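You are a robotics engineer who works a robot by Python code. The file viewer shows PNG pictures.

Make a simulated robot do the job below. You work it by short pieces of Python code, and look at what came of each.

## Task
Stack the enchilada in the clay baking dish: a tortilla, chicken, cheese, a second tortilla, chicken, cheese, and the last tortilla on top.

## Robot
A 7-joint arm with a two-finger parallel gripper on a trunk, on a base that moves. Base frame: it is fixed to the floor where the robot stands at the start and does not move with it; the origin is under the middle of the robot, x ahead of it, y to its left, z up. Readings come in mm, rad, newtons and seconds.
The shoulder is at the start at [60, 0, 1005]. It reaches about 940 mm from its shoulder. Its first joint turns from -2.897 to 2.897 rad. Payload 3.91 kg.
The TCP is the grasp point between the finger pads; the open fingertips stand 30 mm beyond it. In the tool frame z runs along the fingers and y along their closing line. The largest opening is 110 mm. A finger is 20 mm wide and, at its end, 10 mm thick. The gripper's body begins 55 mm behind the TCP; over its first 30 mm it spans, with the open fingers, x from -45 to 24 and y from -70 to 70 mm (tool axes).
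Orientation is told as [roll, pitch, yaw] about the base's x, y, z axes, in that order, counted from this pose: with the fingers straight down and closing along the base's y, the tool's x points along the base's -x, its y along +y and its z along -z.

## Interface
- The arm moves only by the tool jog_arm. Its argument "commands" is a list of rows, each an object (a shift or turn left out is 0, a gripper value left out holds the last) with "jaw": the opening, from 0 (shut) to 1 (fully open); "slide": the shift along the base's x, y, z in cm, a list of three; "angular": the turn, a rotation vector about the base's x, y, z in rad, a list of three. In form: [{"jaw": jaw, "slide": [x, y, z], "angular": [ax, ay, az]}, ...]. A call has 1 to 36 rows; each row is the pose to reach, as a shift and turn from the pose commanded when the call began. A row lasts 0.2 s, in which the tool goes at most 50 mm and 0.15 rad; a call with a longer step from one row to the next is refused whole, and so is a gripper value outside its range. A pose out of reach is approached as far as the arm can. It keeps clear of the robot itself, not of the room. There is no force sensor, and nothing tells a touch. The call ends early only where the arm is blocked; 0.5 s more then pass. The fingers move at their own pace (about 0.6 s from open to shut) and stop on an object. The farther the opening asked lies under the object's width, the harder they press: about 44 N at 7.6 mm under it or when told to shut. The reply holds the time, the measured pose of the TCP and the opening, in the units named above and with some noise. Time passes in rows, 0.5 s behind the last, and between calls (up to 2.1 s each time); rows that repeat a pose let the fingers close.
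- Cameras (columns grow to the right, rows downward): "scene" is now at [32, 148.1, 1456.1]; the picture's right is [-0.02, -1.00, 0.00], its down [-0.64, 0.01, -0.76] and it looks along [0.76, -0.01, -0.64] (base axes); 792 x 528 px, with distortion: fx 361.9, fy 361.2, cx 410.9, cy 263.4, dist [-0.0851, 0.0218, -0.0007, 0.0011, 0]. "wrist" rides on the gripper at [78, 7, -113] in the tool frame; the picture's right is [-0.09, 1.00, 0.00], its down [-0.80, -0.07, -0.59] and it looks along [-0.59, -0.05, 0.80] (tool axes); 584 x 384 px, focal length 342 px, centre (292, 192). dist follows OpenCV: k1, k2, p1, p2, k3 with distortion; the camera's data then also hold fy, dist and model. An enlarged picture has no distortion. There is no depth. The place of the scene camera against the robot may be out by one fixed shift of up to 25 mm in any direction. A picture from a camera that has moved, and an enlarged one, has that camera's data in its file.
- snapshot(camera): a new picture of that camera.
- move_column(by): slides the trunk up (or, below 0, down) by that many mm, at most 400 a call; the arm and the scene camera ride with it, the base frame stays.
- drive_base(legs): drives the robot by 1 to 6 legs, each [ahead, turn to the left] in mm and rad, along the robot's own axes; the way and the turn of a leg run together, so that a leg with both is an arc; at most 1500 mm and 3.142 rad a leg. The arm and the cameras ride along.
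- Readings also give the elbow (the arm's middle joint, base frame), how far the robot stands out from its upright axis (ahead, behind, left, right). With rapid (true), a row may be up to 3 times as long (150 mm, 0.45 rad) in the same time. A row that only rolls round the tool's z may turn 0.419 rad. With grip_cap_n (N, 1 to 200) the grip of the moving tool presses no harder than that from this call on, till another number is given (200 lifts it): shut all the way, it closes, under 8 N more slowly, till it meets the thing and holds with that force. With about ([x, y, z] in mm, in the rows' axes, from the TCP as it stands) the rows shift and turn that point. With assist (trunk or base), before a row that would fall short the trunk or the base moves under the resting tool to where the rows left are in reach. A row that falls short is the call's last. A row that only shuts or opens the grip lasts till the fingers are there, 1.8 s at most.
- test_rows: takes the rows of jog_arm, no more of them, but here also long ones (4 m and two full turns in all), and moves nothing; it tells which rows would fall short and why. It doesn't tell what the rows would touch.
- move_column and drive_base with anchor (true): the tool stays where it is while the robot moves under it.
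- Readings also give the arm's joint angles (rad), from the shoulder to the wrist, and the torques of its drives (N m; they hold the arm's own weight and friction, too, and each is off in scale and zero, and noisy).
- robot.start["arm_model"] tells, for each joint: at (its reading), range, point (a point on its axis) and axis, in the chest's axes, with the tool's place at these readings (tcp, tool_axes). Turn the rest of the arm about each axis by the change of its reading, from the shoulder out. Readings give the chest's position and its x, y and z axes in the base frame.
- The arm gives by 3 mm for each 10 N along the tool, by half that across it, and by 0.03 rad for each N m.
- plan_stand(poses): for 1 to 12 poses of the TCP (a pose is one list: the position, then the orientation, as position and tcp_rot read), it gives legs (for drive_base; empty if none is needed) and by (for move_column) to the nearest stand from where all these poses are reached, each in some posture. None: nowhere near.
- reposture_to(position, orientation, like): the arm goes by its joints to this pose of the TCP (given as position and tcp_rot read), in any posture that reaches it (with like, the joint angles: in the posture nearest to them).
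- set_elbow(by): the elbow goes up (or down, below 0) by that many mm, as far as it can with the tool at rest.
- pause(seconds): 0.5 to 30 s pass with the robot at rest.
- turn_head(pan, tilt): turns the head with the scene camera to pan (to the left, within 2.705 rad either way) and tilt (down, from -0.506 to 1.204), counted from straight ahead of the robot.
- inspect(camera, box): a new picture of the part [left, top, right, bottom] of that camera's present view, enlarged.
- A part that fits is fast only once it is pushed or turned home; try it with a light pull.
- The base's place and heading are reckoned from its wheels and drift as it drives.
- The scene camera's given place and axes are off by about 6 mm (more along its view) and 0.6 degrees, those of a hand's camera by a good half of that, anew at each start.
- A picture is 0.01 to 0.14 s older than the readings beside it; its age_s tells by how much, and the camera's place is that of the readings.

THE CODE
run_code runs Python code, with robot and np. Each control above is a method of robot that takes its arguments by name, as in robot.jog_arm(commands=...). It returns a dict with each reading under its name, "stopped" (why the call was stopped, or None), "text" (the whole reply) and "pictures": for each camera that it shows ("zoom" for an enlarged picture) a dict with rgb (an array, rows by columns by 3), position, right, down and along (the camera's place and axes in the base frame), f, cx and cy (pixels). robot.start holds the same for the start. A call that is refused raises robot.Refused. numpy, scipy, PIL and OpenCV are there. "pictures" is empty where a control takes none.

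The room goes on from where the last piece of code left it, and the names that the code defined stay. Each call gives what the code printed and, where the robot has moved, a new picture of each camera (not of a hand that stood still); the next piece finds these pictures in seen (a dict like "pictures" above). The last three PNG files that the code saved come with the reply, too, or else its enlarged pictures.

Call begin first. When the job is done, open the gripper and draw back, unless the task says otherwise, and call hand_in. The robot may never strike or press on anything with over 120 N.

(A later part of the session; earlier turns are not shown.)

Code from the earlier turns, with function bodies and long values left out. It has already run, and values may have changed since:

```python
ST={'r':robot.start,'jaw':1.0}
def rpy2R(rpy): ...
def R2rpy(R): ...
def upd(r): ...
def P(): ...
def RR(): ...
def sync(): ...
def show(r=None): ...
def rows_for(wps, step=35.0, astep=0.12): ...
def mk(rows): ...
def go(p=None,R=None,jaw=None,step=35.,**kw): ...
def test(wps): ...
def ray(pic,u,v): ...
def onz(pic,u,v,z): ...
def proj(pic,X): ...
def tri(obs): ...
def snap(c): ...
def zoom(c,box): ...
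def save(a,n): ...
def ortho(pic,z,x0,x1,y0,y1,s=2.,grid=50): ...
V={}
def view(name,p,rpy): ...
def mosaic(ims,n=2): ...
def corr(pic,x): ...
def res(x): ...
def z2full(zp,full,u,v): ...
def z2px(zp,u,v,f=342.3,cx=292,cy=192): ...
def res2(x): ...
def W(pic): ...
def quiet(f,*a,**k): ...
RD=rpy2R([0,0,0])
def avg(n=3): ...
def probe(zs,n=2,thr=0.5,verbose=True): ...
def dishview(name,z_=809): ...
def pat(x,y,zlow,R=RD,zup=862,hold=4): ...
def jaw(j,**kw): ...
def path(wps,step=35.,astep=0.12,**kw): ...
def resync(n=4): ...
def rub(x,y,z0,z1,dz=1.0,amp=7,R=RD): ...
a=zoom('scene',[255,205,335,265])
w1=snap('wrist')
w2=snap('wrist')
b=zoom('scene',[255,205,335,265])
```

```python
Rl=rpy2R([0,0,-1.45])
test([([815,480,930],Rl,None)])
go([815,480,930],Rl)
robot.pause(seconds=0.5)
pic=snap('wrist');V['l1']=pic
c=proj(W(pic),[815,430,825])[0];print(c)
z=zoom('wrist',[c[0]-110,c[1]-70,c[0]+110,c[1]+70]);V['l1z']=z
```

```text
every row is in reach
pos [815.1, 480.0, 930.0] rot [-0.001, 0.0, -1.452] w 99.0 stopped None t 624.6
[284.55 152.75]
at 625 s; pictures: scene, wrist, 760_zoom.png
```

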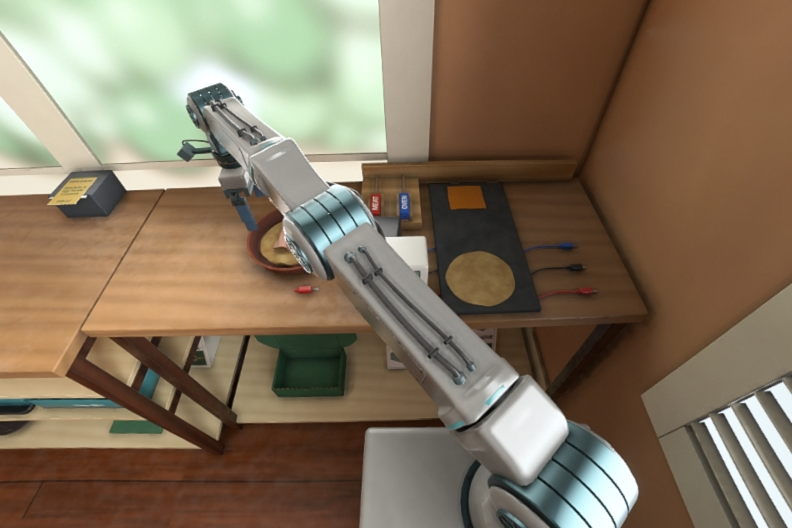

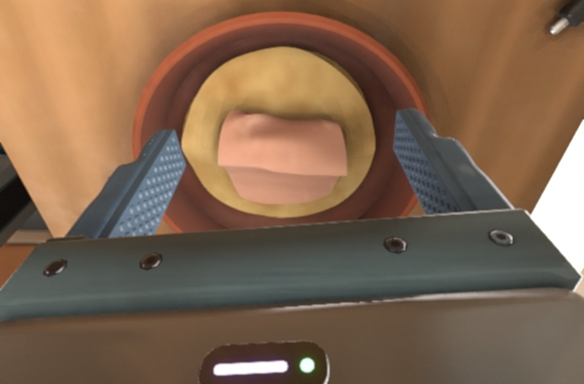

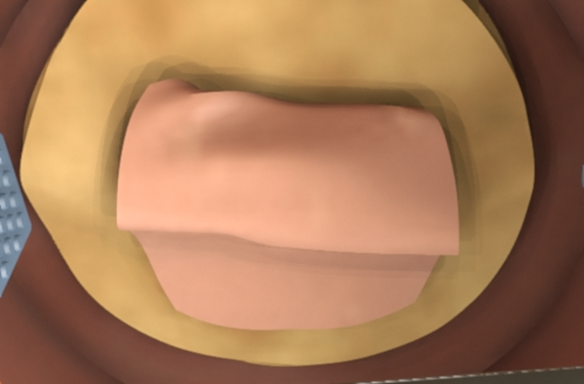

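```python
def fromortho(pic,x,y,z): 
    uv=proj(pic,[x,y,z])[0]; return (pic,uv[0],uv[1])
A=W(V['d5z']);B=W(V['l1z'])
print(tri([fromortho(A,775,426,817),(B,117,229)]))
print(tri([fromortho(A,875,420,817),(B,459,254)]))
print(tri([fromortho(A,778,457,817),(B,152,83)]))
print(tri([fromortho(A,778,382,817),(B,175,308)]))
print(tri([fromortho(A,851,387,817),(B,416,301)]))
print(onz(B,290,243,836),onz(B,300,103,822))
go([790,425,930],RD)
robot.pause(seconds=0.5)
z=zoom('wrist',[170,30,410,200])
```

```text
(array([768.51, 425.75, 837.22]), [0.7, 0.7])
(array([859.42, 420.63, 838.21]), [0.2, 0.2])
(array([777.84, 457.15, 816.89]), [0.2, 0.2])
(array([778.96, 381.58, 813.6 ]), [0.3, 0.3])
(array([853.7 , 386.25, 812.95]), [0.1, 0.1])
[814.42 421.3  836.  ] [816.24 455.15 822.  ]
pos [791.1, 426.4, 929.9] rot [0.003, -0.005, 0.004] w 99.0 stopped None t 628.2
at 629 s; pictures: scene, wrist, 764_zoom.png
```

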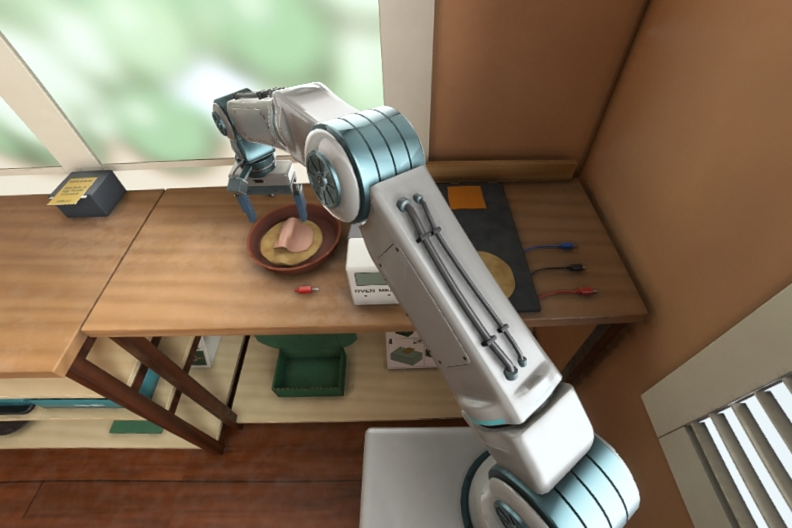

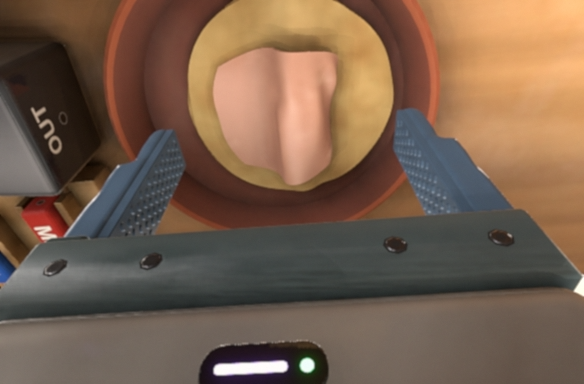

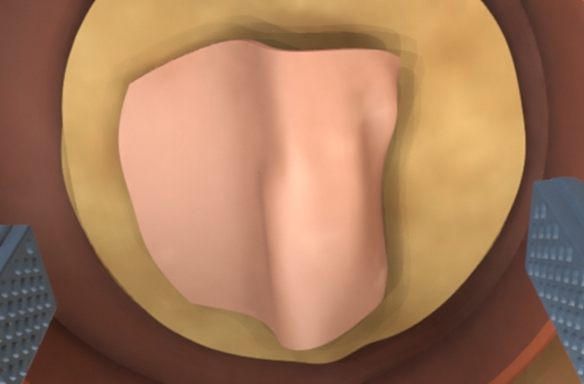

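```python
jaw(0.42)
path([([814,427,880],RD,None,15),([814,427,856],RD,None,4)])
a=zoom('scene',[255,205,335,265]); w1=snap('wrist')
path([(None,None,j) for j in (0.37,0.32,0.27,0.22,0.17,0.12)],grip_cap_n=8)
b=zoom('scene',[255,205,335,265]); w2=snap('wrist')
save(np.hstack([a['rgb'],b['rgb']]),'a.png');save(np.hstack([w1['rgb'],w2['rgb']]),'b.png')
```

```text
jaw 46.7
pos [814.0, 427.0, 856.9] rot [0.003, -0.003, 0.004] w 46.7 stopped None t 631.8
pos [813.8, 426.9, 856.5] rot [-0.001, -0.001, 0.003] w 13.2 stopped None t 639.6
at 640 s; pictures: scene, wrist, a.png, b.png
```

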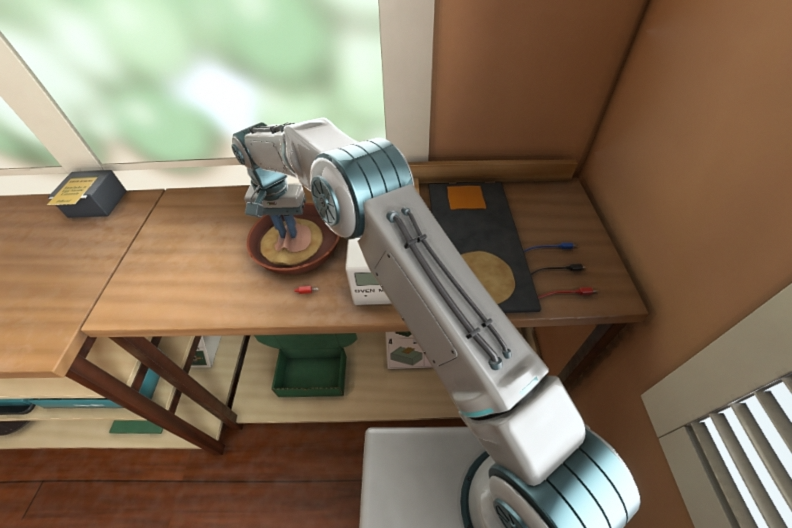

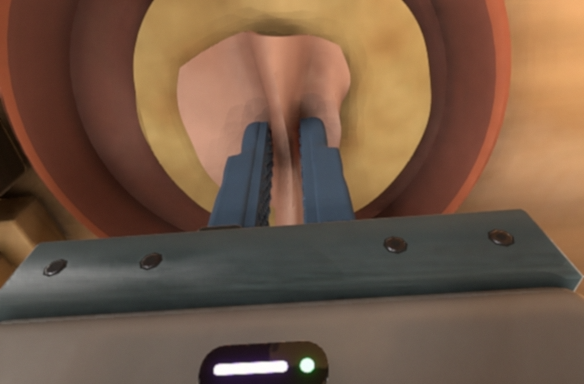

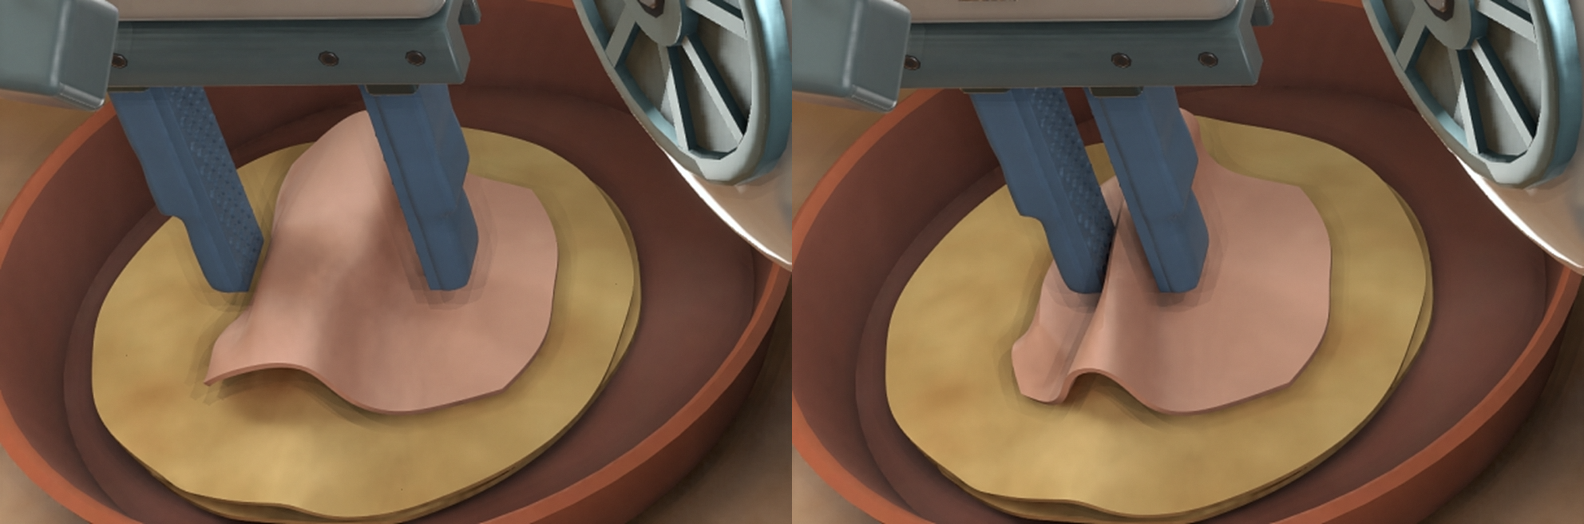

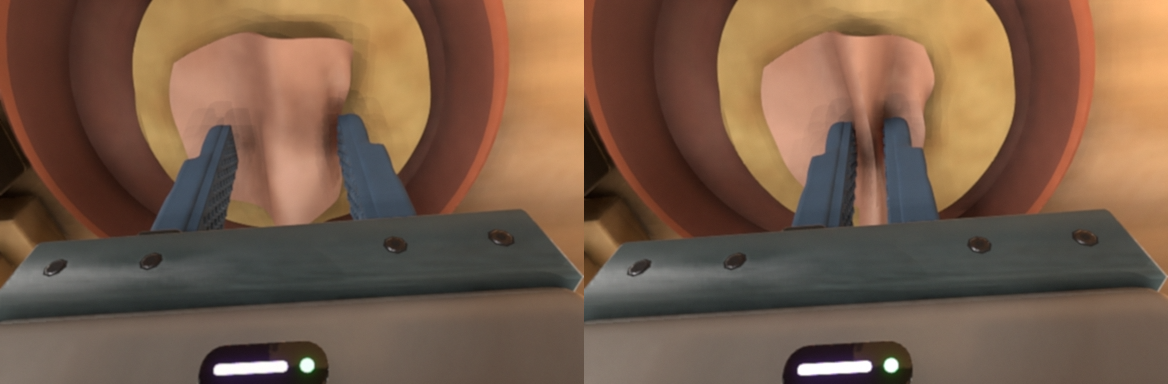

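```python
path([(None,None,j) for j in (0.07,0.022,0.022,0.022,0.022,0.022)])
print(avg(1),ST['r']['gripper_width'])
path([([814,421,866],RD,None,2),([814,414,869],RD,None,2)])
a=zoom('scene',[255,205,335,265]); w1=snap('wrist')
path([([814,402,869],RD,None,2)])
b=zoom('scene',[255,205,335,265]); w2=snap('wrist')
save(np.hstack([a['rgb'],b['rgb']]),'a.png');save(np.hstack([w1['rgb'],w2['rgb']]),'b.png')
```

```text
pos [813.8, 426.9, 856.6] rot [-0.001, -0.001, 0.003] w 3.7 stopped None t 646.0
(array([813.8, 426.9, 856.6]), array([  0.3 , -25.35,   0.3 ,  -7.91,   0.04,  -0.02,  -0.05]), array([-0., -0.,  0.])) 3.7
pos [813.6, 414.8, 869.9] rot [-0.001, -0.001, 0.003] w 3.7 stopped None t 648.8
pos [814.6, 403.8, 868.8] rot [-0.001, -0.001, 0.003] w 3.7 stopped None t 650.2
at 650 s; pictures: scene, wrist, a.png, b.png
```

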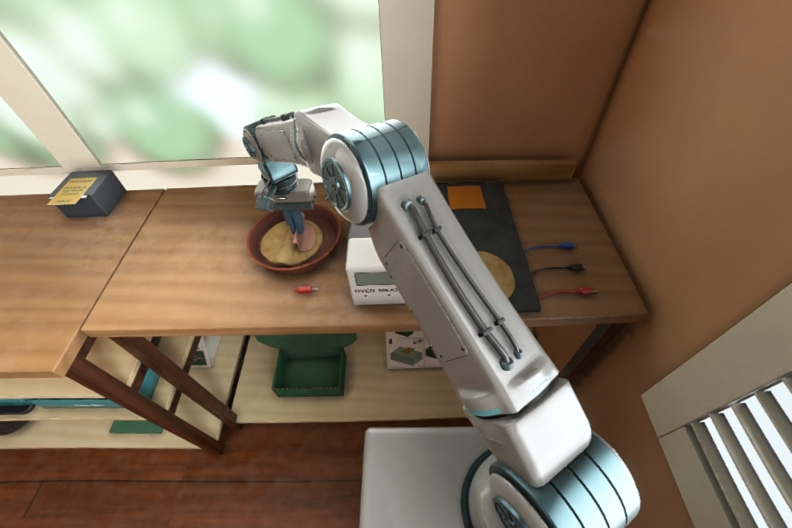

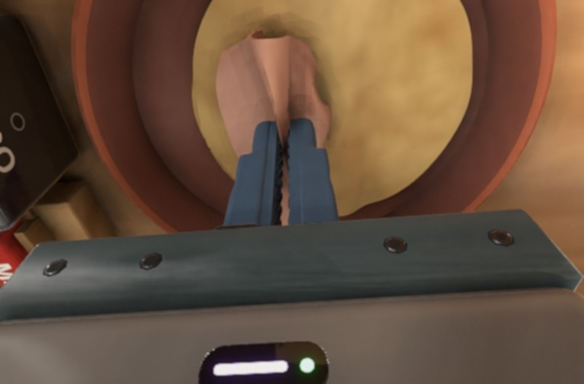

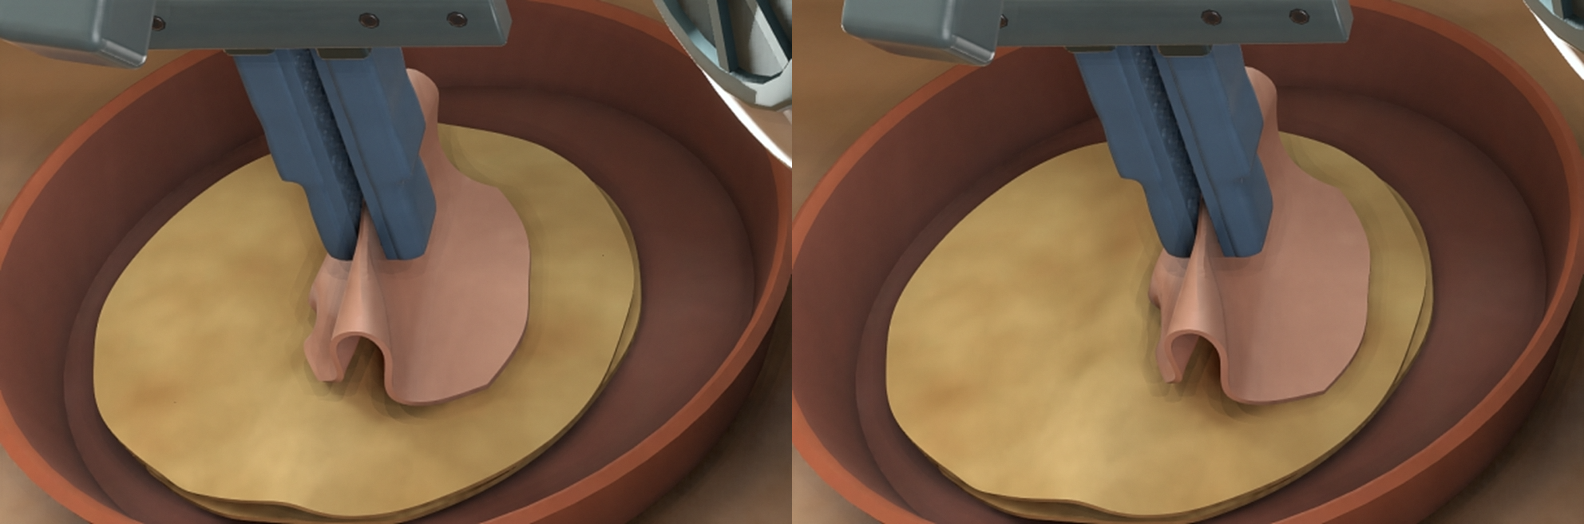

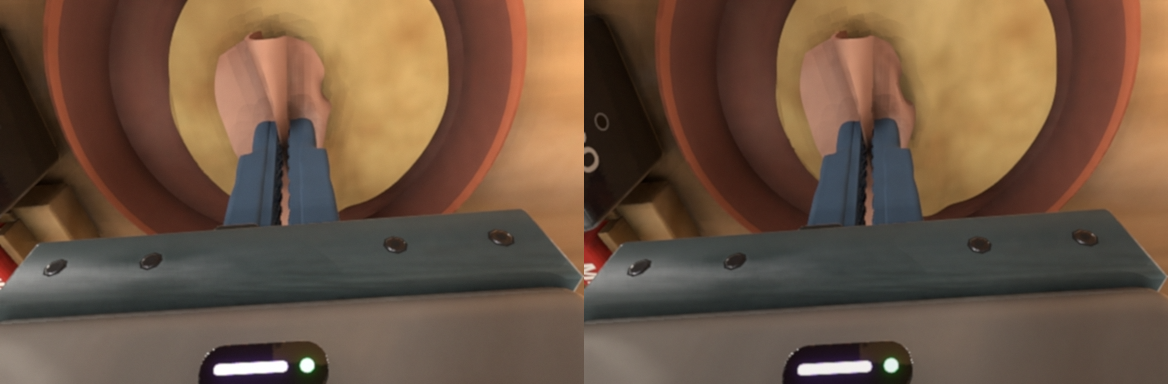

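```python
path([([814,405,910],RD,None,5),([800,380,1040],RD,None),([720,148,1150],RD,None)],step=22)
s=snap('scene'); c=proj(s,P()+[0,0,-45])[0]; print(c)
a=zoom('scene',[c[0]-50,c[1]-35,c[0]+50,c[1]+35])
go(None,rpy2R([0,0,1.0]))
b=zoom('scene',[c[0]-50,c[1]-35,c[0]+50,c[1]+35])
go(None,rpy2R([0,0,-0.4]))
c_=zoom('scene',[c[0]-50,c[1]-35,c[0]+50,c[1]+35])
go(None,RD)
```

```text
pos [721.2, 147.9, 1151.3] rot [0.001, -0.003, 0.003] w 3.7 stopped None t 656.5
[412.05 160.42]
pos [720.0, 147.8, 1150.0] rot [-0.001, -0.002, 1.004] w 3.7 stopped None t 658.9
pos [720.9, 148.2, 1148.8] rot [-0.004, 0.0, -0.399] w 3.7 stopped None t 661.7
pos [721.2, 147.9, 1148.9] rot [-0.004, -0.001, 0.0] w 3.7 stopped None t 662.9
at 663 s; pictures: scene, wrist, 785_zoom.png, 787_zoom.png, 789_zoom.png
```

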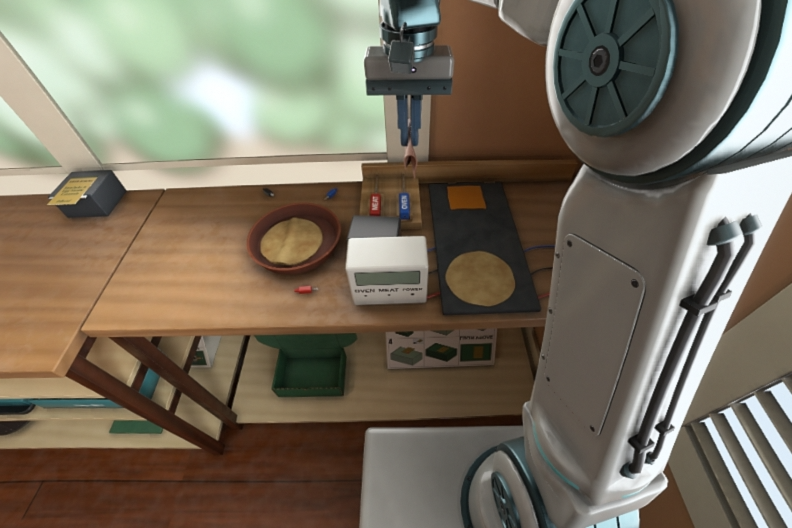

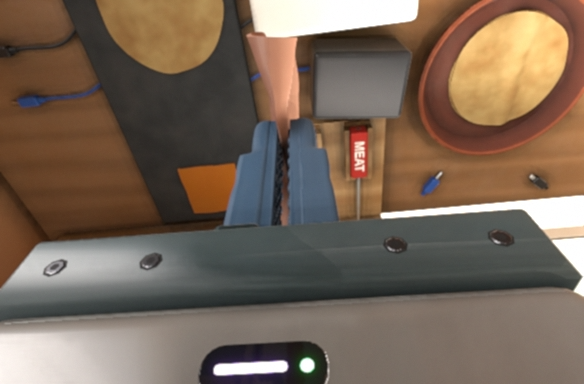

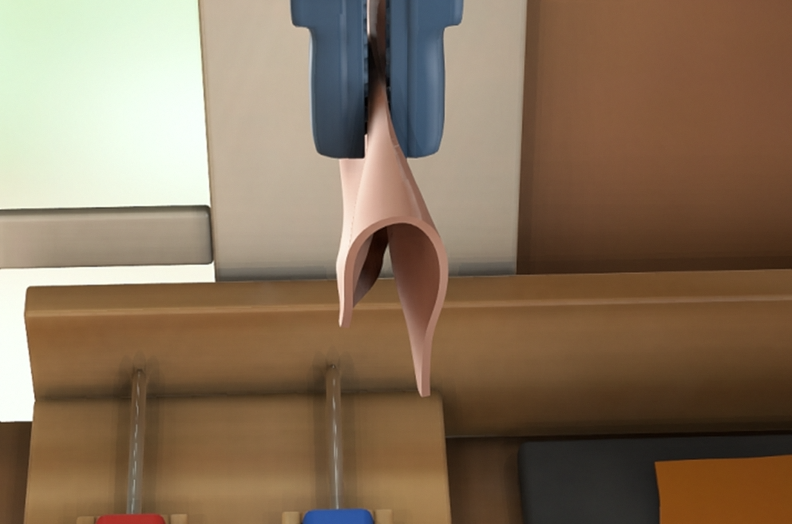

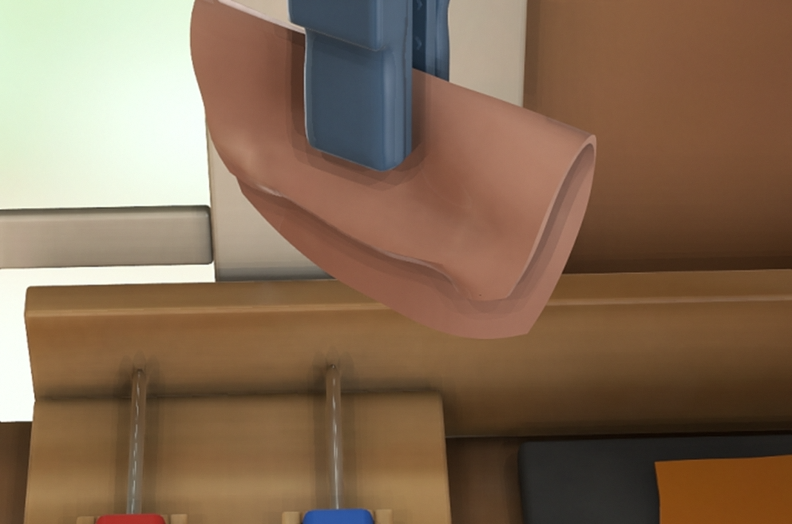

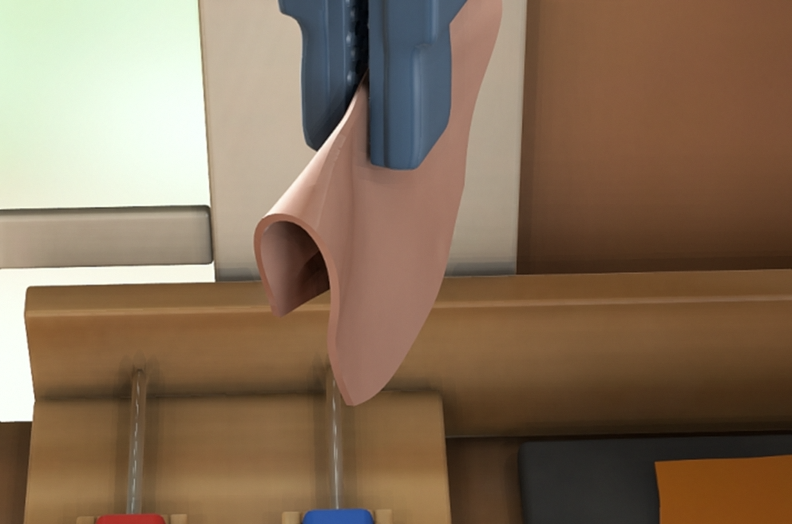

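```python
for p_,a_ in(([620,148,1030],0.8),([600,148,1000],0.9),([640,148,1030],0.65),([560,148,980],1.0)):
    print(p_,a_); test([([680,148,1060],RD,None),(p_,rpy2R([0,a_,0]),None)])
```

```text
[620, 148, 1030] 0.8
every row is in reach
[600, 148, 1000] 0.9
every row is in reach
[640, 148, 1030] 0.65
every row is in reach
[560, 148, 980] 1.0
every row is in reach
at 663 s; pictures: scene, wrist
```

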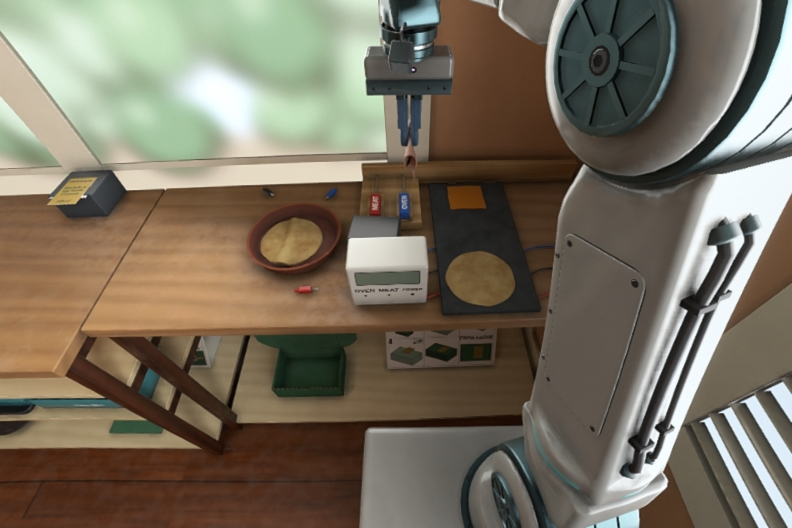

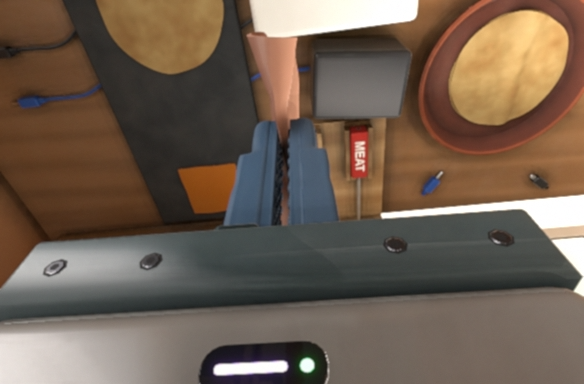

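```python
Rv=rpy2R([0,0.85,-0.22])
test([([700,60,1060],RD,None),([680,50,1020],Rv,None)])
path([([700,60,1060],RD,None),([680,50,1020],Rv,None)],step=15,astep=0.07)
s=snap('scene'); c=proj(s,P()+RR()@[0,0,45])[0]; print(c)
a=zoom('scene',[c[0]-50,c[1]-35,c[0]+50,c[1]+35])
```

```text
every row is in reach
pos [680.9, 49.7, 1020.0] rot [0.003, 0.847, -0.218] w 3.7 stopped None t 668.1
[466.07 244.95]
at 668 s; pictures: scene, wrist, 800_zoom.png
```

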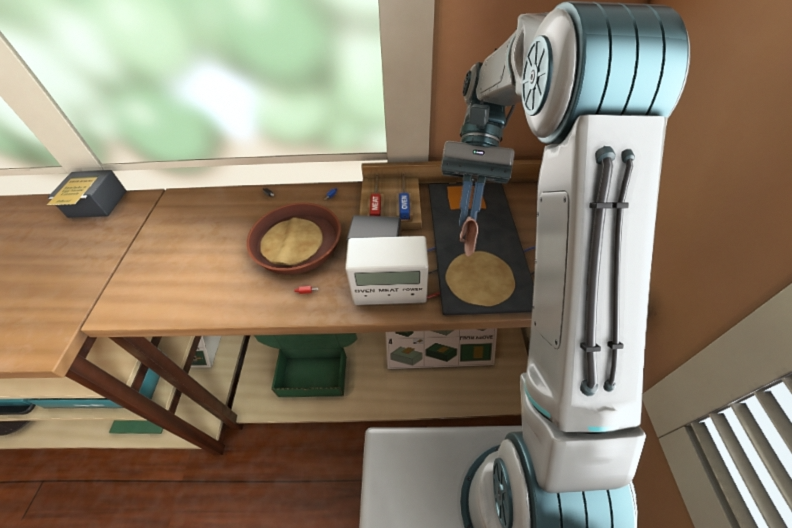

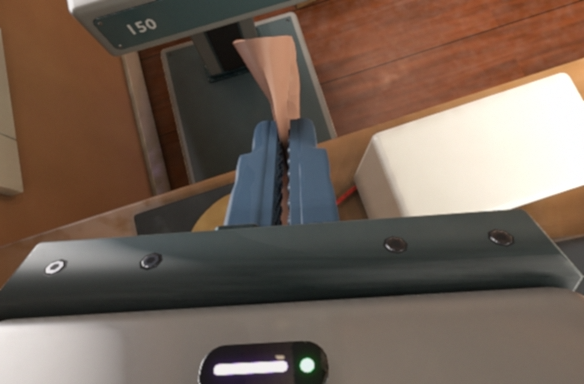

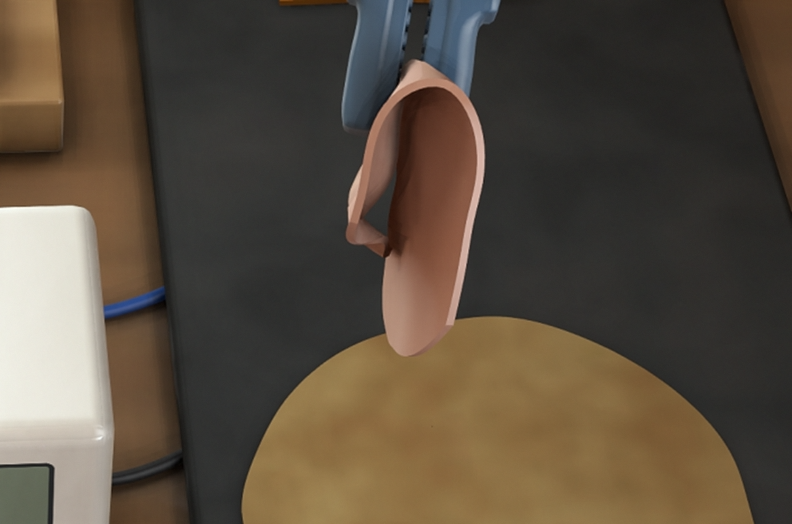

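```python
path([([700,60,1060],RD,None)],step=15,astep=0.07)
path([([790,380,1050],RD,None),([813,428,990],RD,None),([813,428,892],RD,None,15),([813,432,886],RD,None,3),([813,460,873],RD,None,3),([813,480,867],RD,None,3)],step=22)
a=zoom('scene',[240,205,320,265]); w1=snap('wrist')
path([([813,470,862],RD,None,2),([813,458,857],RD,None,2)])
b=zoom('scene',[240,205,320,265]); w2=snap('wrist')
save(np.hstack([a['rgb'],b['rgb']]),'a.png');save(np.hstack([w1['rgb'],w2['rgb']]),'b.png')
```

```text
pos [699.8, 60.4, 1061.0] rot [0.005, -0.001, -0.001] w 3.7 stopped None t 671.4
pos [812.9, 480.5, 867.8] rot [0.005, -0.001, -0.001] w 3.5 stopped None t 681.8
pos [813.9, 459.3, 857.6] rot [0.005, -0.001, -0.001] w 3.5 stopped None t 684.7
at 685 s; pictures: scene, wrist, a.png, b.png
```

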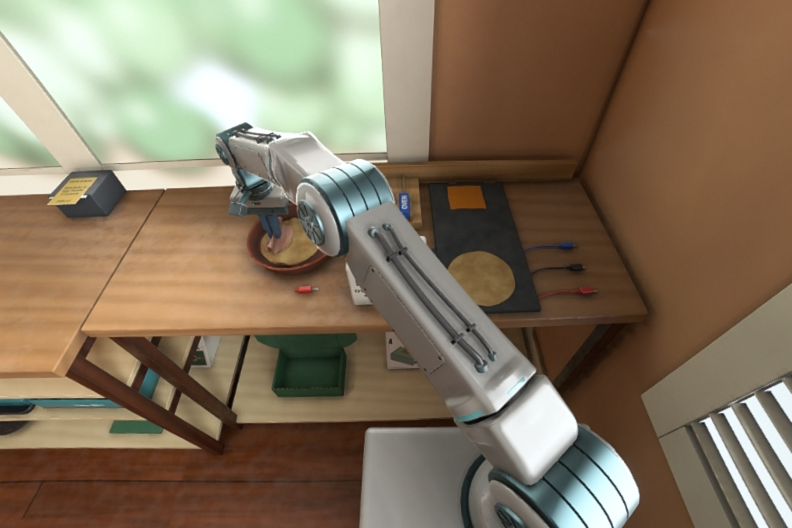

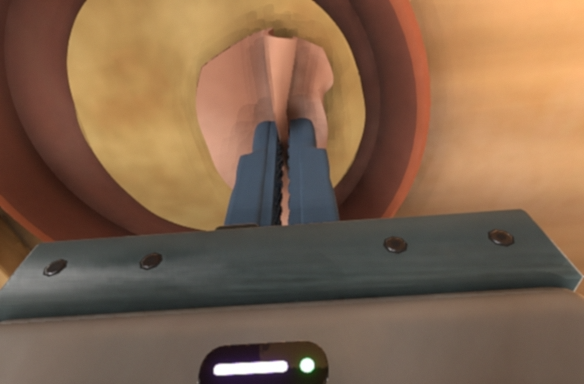

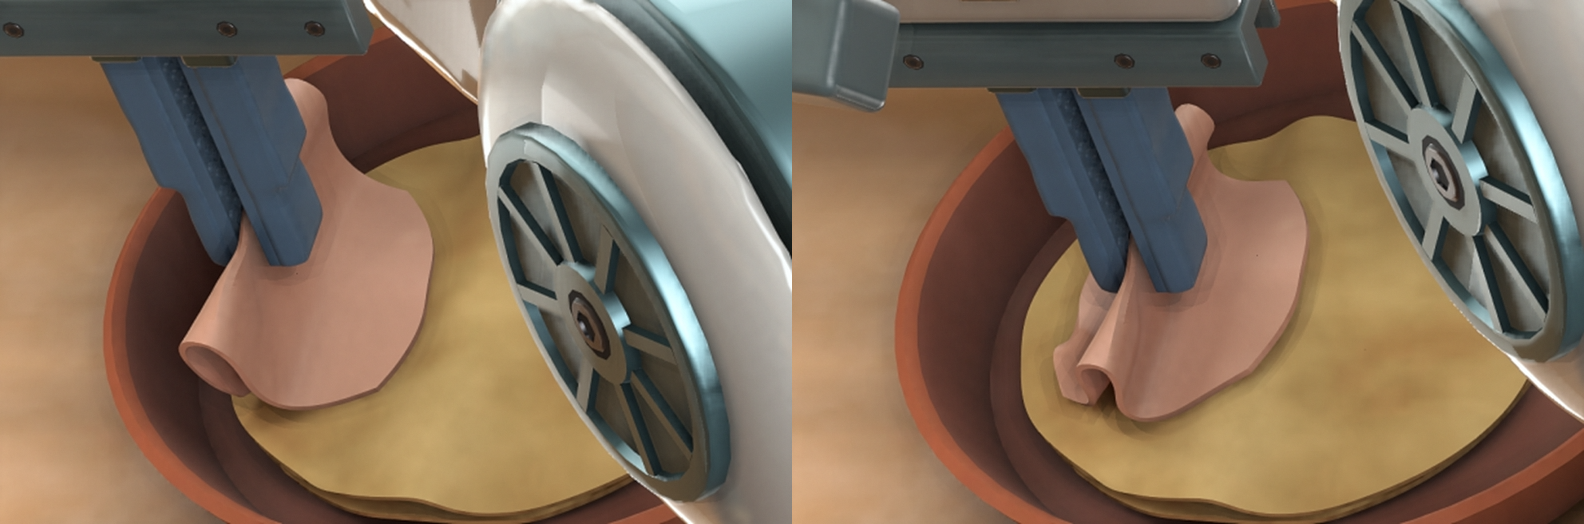

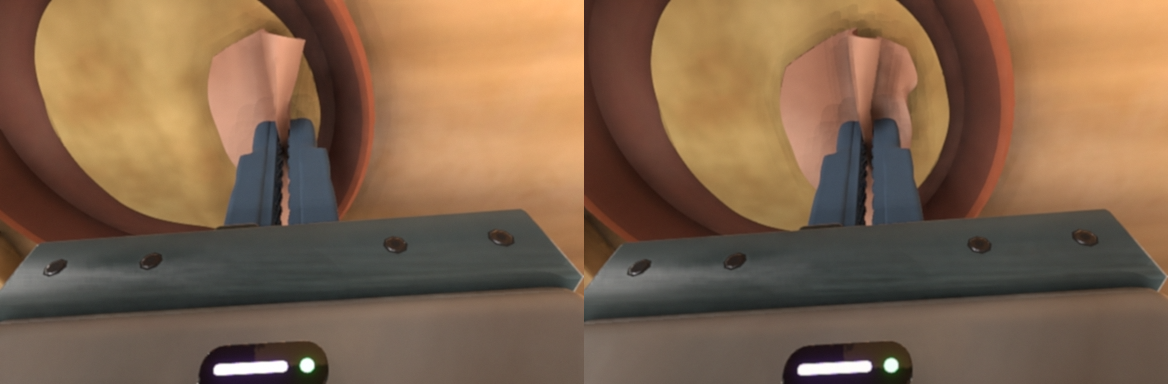

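```python
path([([813,451,853.5],RD,None,1.5)])
a=zoom('scene',[240,205,320,265]); w1=zoom('wrist',[200,20,400,180]); print(avg(1))
path([([813,442,851],RD,None,1.5)])
b=zoom('scene',[240,205,320,265]); w2=zoom('wrist',[200,20,400,180]); print(avg(1))
save(np.hstack([a['rgb'],b['rgb']]),'a.png');save(np.hstack([w1['rgb'],w2['rgb']]),'b.png')
```

```text
pos [814.0, 452.0, 852.5] rot [0.005, -0.001, -0.001] w 4.0 stopped None t 686.2
(array([814. , 452. , 852.6]), array([  0.33, -24.97,  -0.22,  -7.6 ,  -0.05,   0.11,  -0.09]), array([ 0.01, -0.  , -0.  ]))
pos [812.1, 442.4, 851.0] rot [0.007, -0.001, -0.001] w 4.1 stopped None t 688.4
(array([812.1, 442.4, 850.9]), array([  0.88, -23.44,  -0.56,  -7.02,  -0.19,   0.22,  -0.07]), array([ 0.01, -0.  , -0.  ]))
at 689 s; pictures: scene, wrist, a.png, b.png
```

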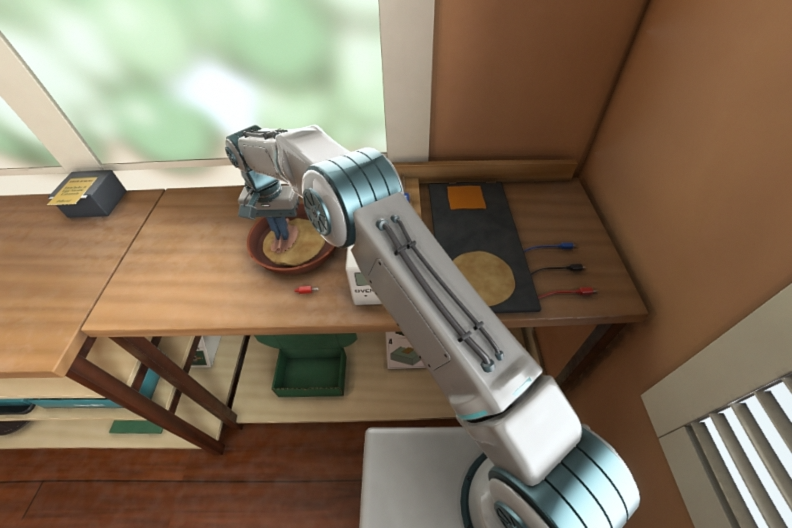

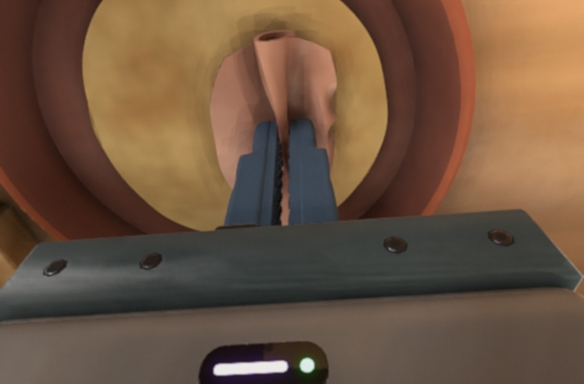

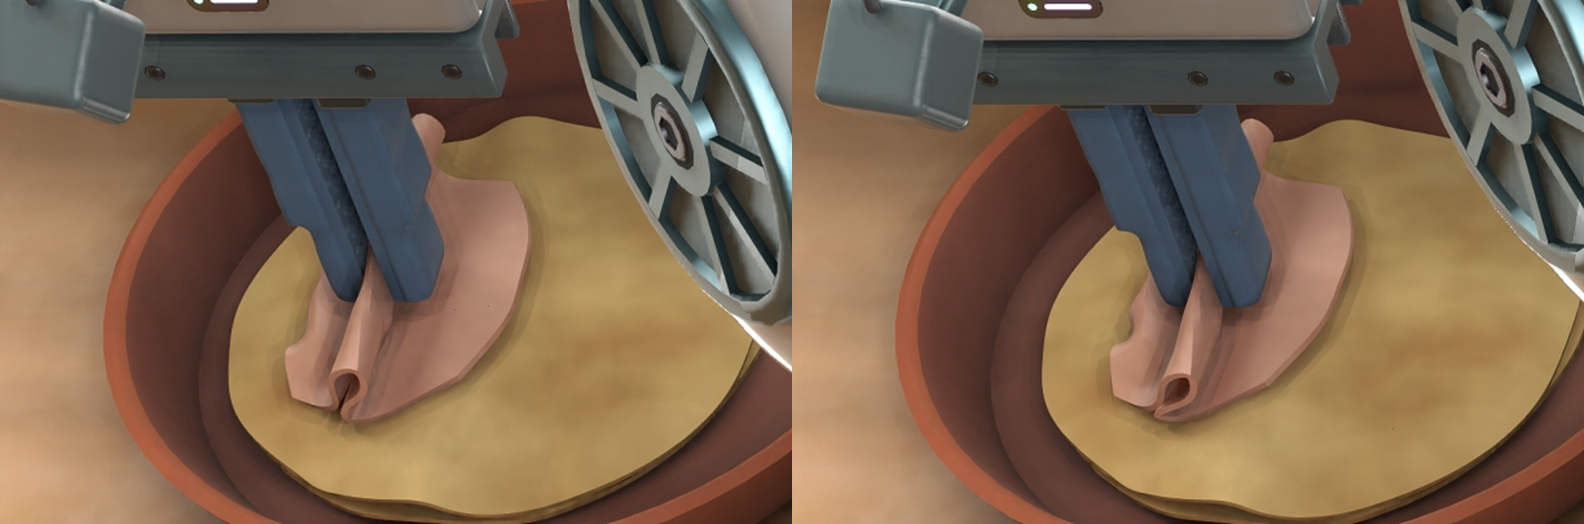

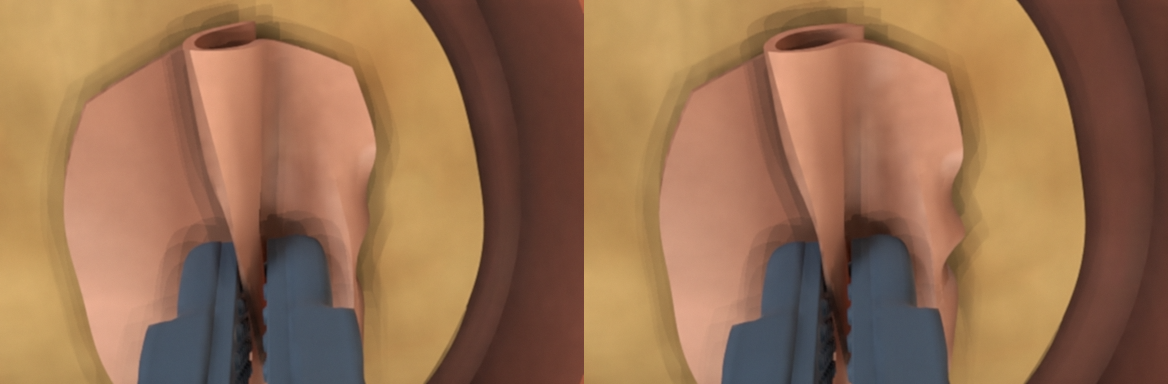

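```python
path([([813,446,860],RD,None,2),([813,440,910],RD,None,5),([790,380,1050],RD,None),([835,-10,1040],RD,None),([840,-30,920],RD,None),([840,-30,888],RD,None,6)],step=22)
a=zoom('scene',[420,180,530,260])
path([([840,-26,880],RD,None,3),([840,5,868],RD,None,3),([840,30,863],RD,None,3),([840,20,858],RD,None,2),([840,10,854],RD,None,2)])
b=zoom('scene',[420,180,530,260])
save(np.hstack([a['rgb'],b['rgb']]),'a.png')
save(zoom('scene',[240,195,345,280])['rgb'],'b.png')
```

```text
pos [840.6, -29.6, 888.0] rot [-0.004, -0.002, -0.002] w 3.3 stopped None t 700.6
pos [839.8, 10.2, 854.9] rot [-0.004, -0.002, -0.002] w 4.0 stopped None t 708.1
at 708 s; pictures: scene, wrist, a.png, b.png
```

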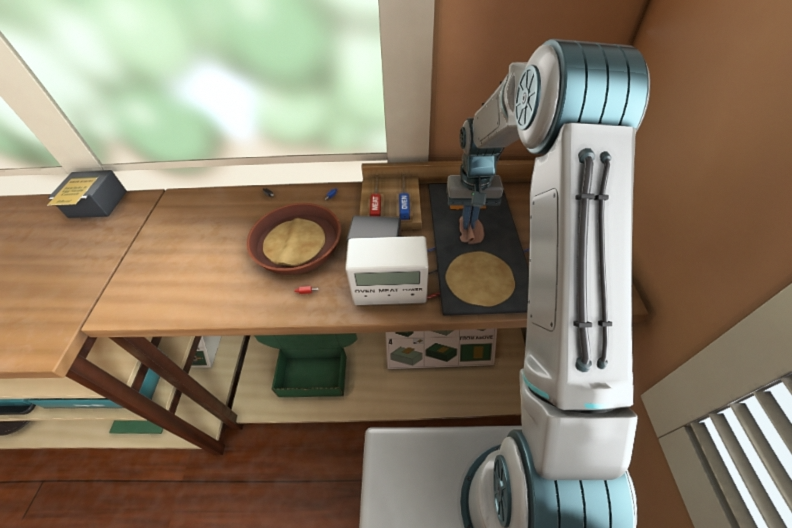

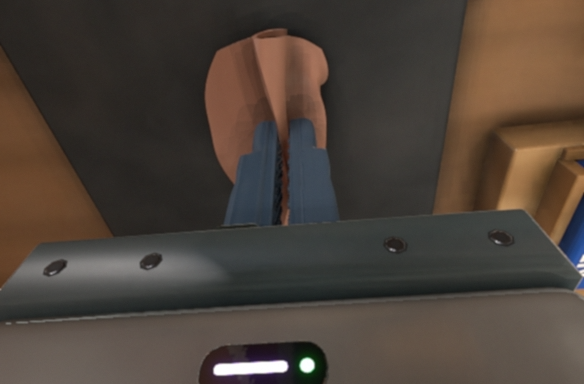

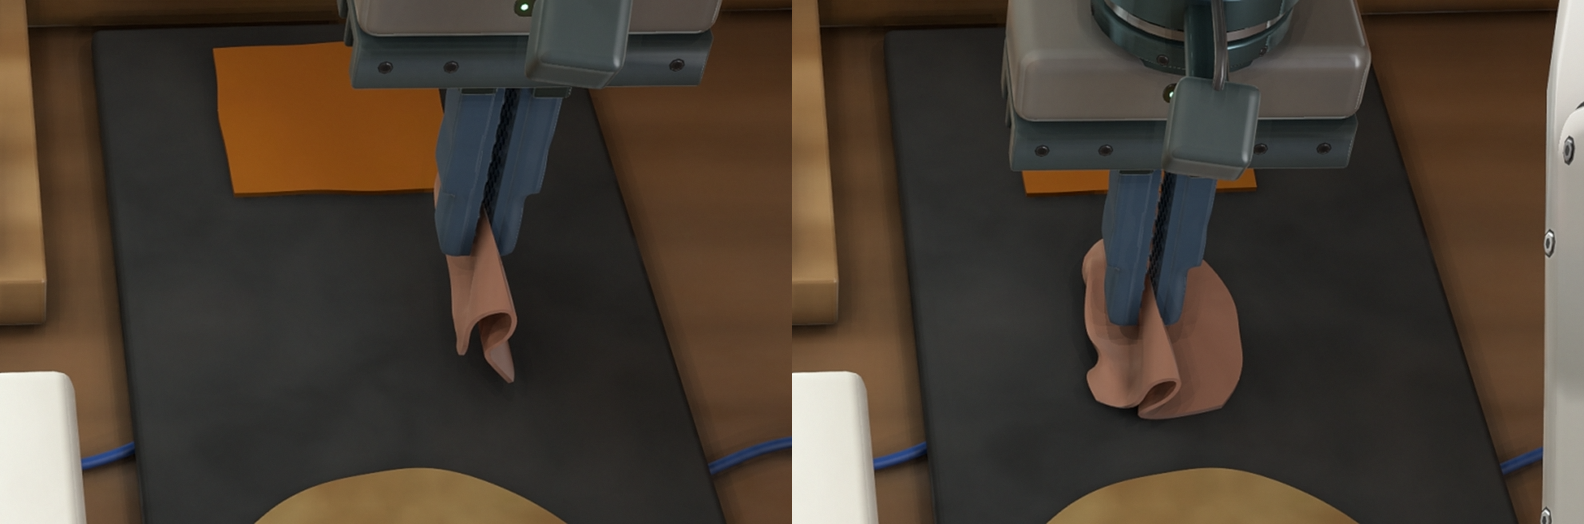

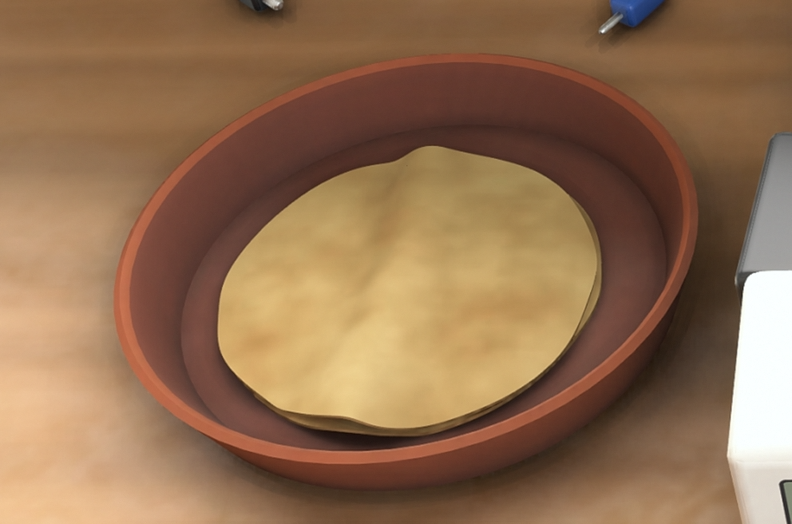

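```python
path([([840,15,853],RD,None,1.5)])
path([(None,None,0.10),(None,None,0.2),(None,None,0.3)],grip_cap_n=200)
path([([840,15,890],RD,None,6),([810,5,930],RD,0.8)])
robot.pause(seconds=0.5)
V['c3']=zoom('wrist',[170,30,410,200])
save(ortho(W(V['c3']),816,770,920,-80,90,4,grid=20),'o.png')
save(zoom('scene',[430,195,510,255])['rgb'],'b.png')
```

```text
pos [840.8, 14.9, 851.5] rot [-0.004, -0.002, -0.002] w 4.0 stopped None t 709.2
pos [840.9, 15.4, 852.0] rot [-0.004, -0.002, -0.002] w 32.3 stopped None t 710.6
pos [810.5, 5.1, 929.9] rot [-0.004, -0.003, -0.002] w 87.7 stopped None t 712.9
at 713 s; pictures: scene, wrist, o.png, b.png
```

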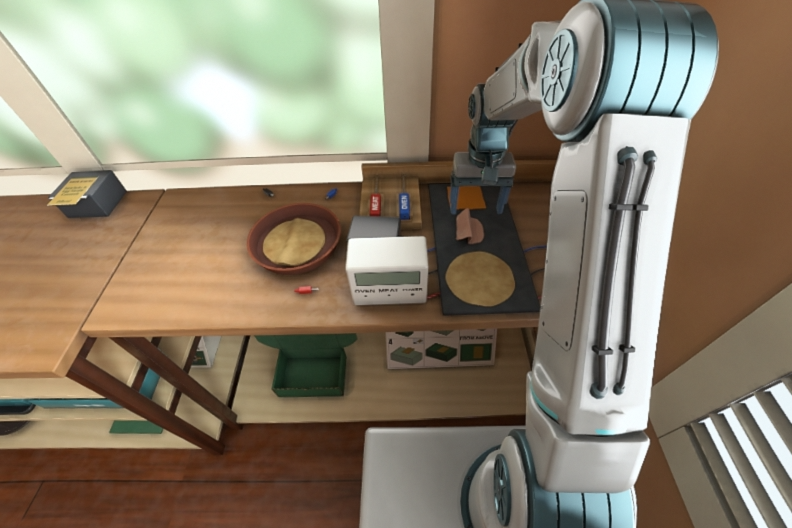

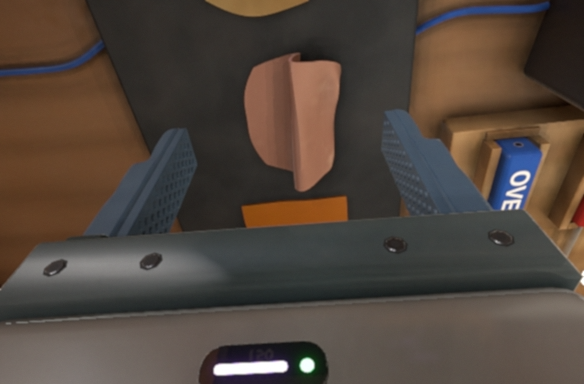

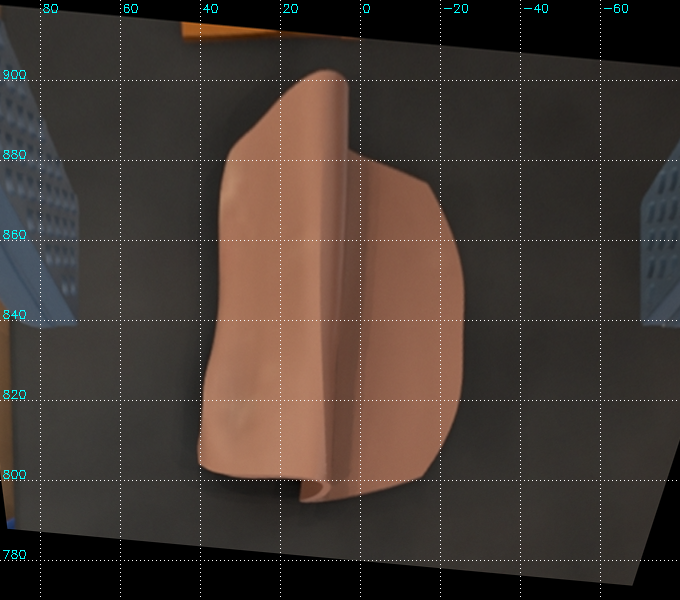

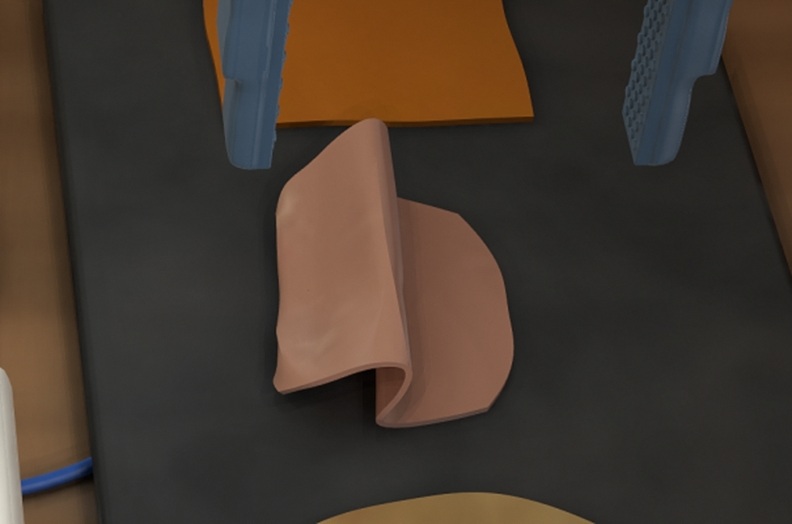

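```python
def LR(yl,yr,z_,x=845,R=RD,st=50): return ([x,(yl+yr)/2,z_],R,(yl-yr)/110,st)
jaw(46/110)
path([LR(32,-14,880,st=20),LR(32,-14,857,st=5)])
a=zoom('scene',[430,195,510,255]); w1=zoom('wrist',[170,30,410,200])
path([LR(28,-14,853.5),(None,None,None),LR(24,-14,850),(None,None,None),LR(20,-14,847),(None,None,None),LR(16,-14,844.5),(None,None,None)])
print(avg(2))
b=zoom('scene',[430,195,510,255]); w2=zoom('wrist',[170,30,410,200])
save(np.hstack([a['rgb'],b['rgb']]),'a.png');save(np.hstack([w1['rgb'],w2['rgb']]),'b.png')
```

```text
jaw 45.8
pos [846.2, 10.2, 857.0] rot [-0.004, -0.002, -0.002] w 45.8 stopped None t 716.1
pos [845.4, 4.1, 845.9] rot [0.0, -0.003, 0.0] w 29.9 stopped None t 717.8
(array([845.4 ,   4.05, 845.8 ]), array([  1.29, -18.37,  -1.39,  -5.49,  -0.33,   0.04,  -0.07]), array([ 0., -0.,  0.]))
at 719 s; pictures: scene, wrist, a.png, b.png
```

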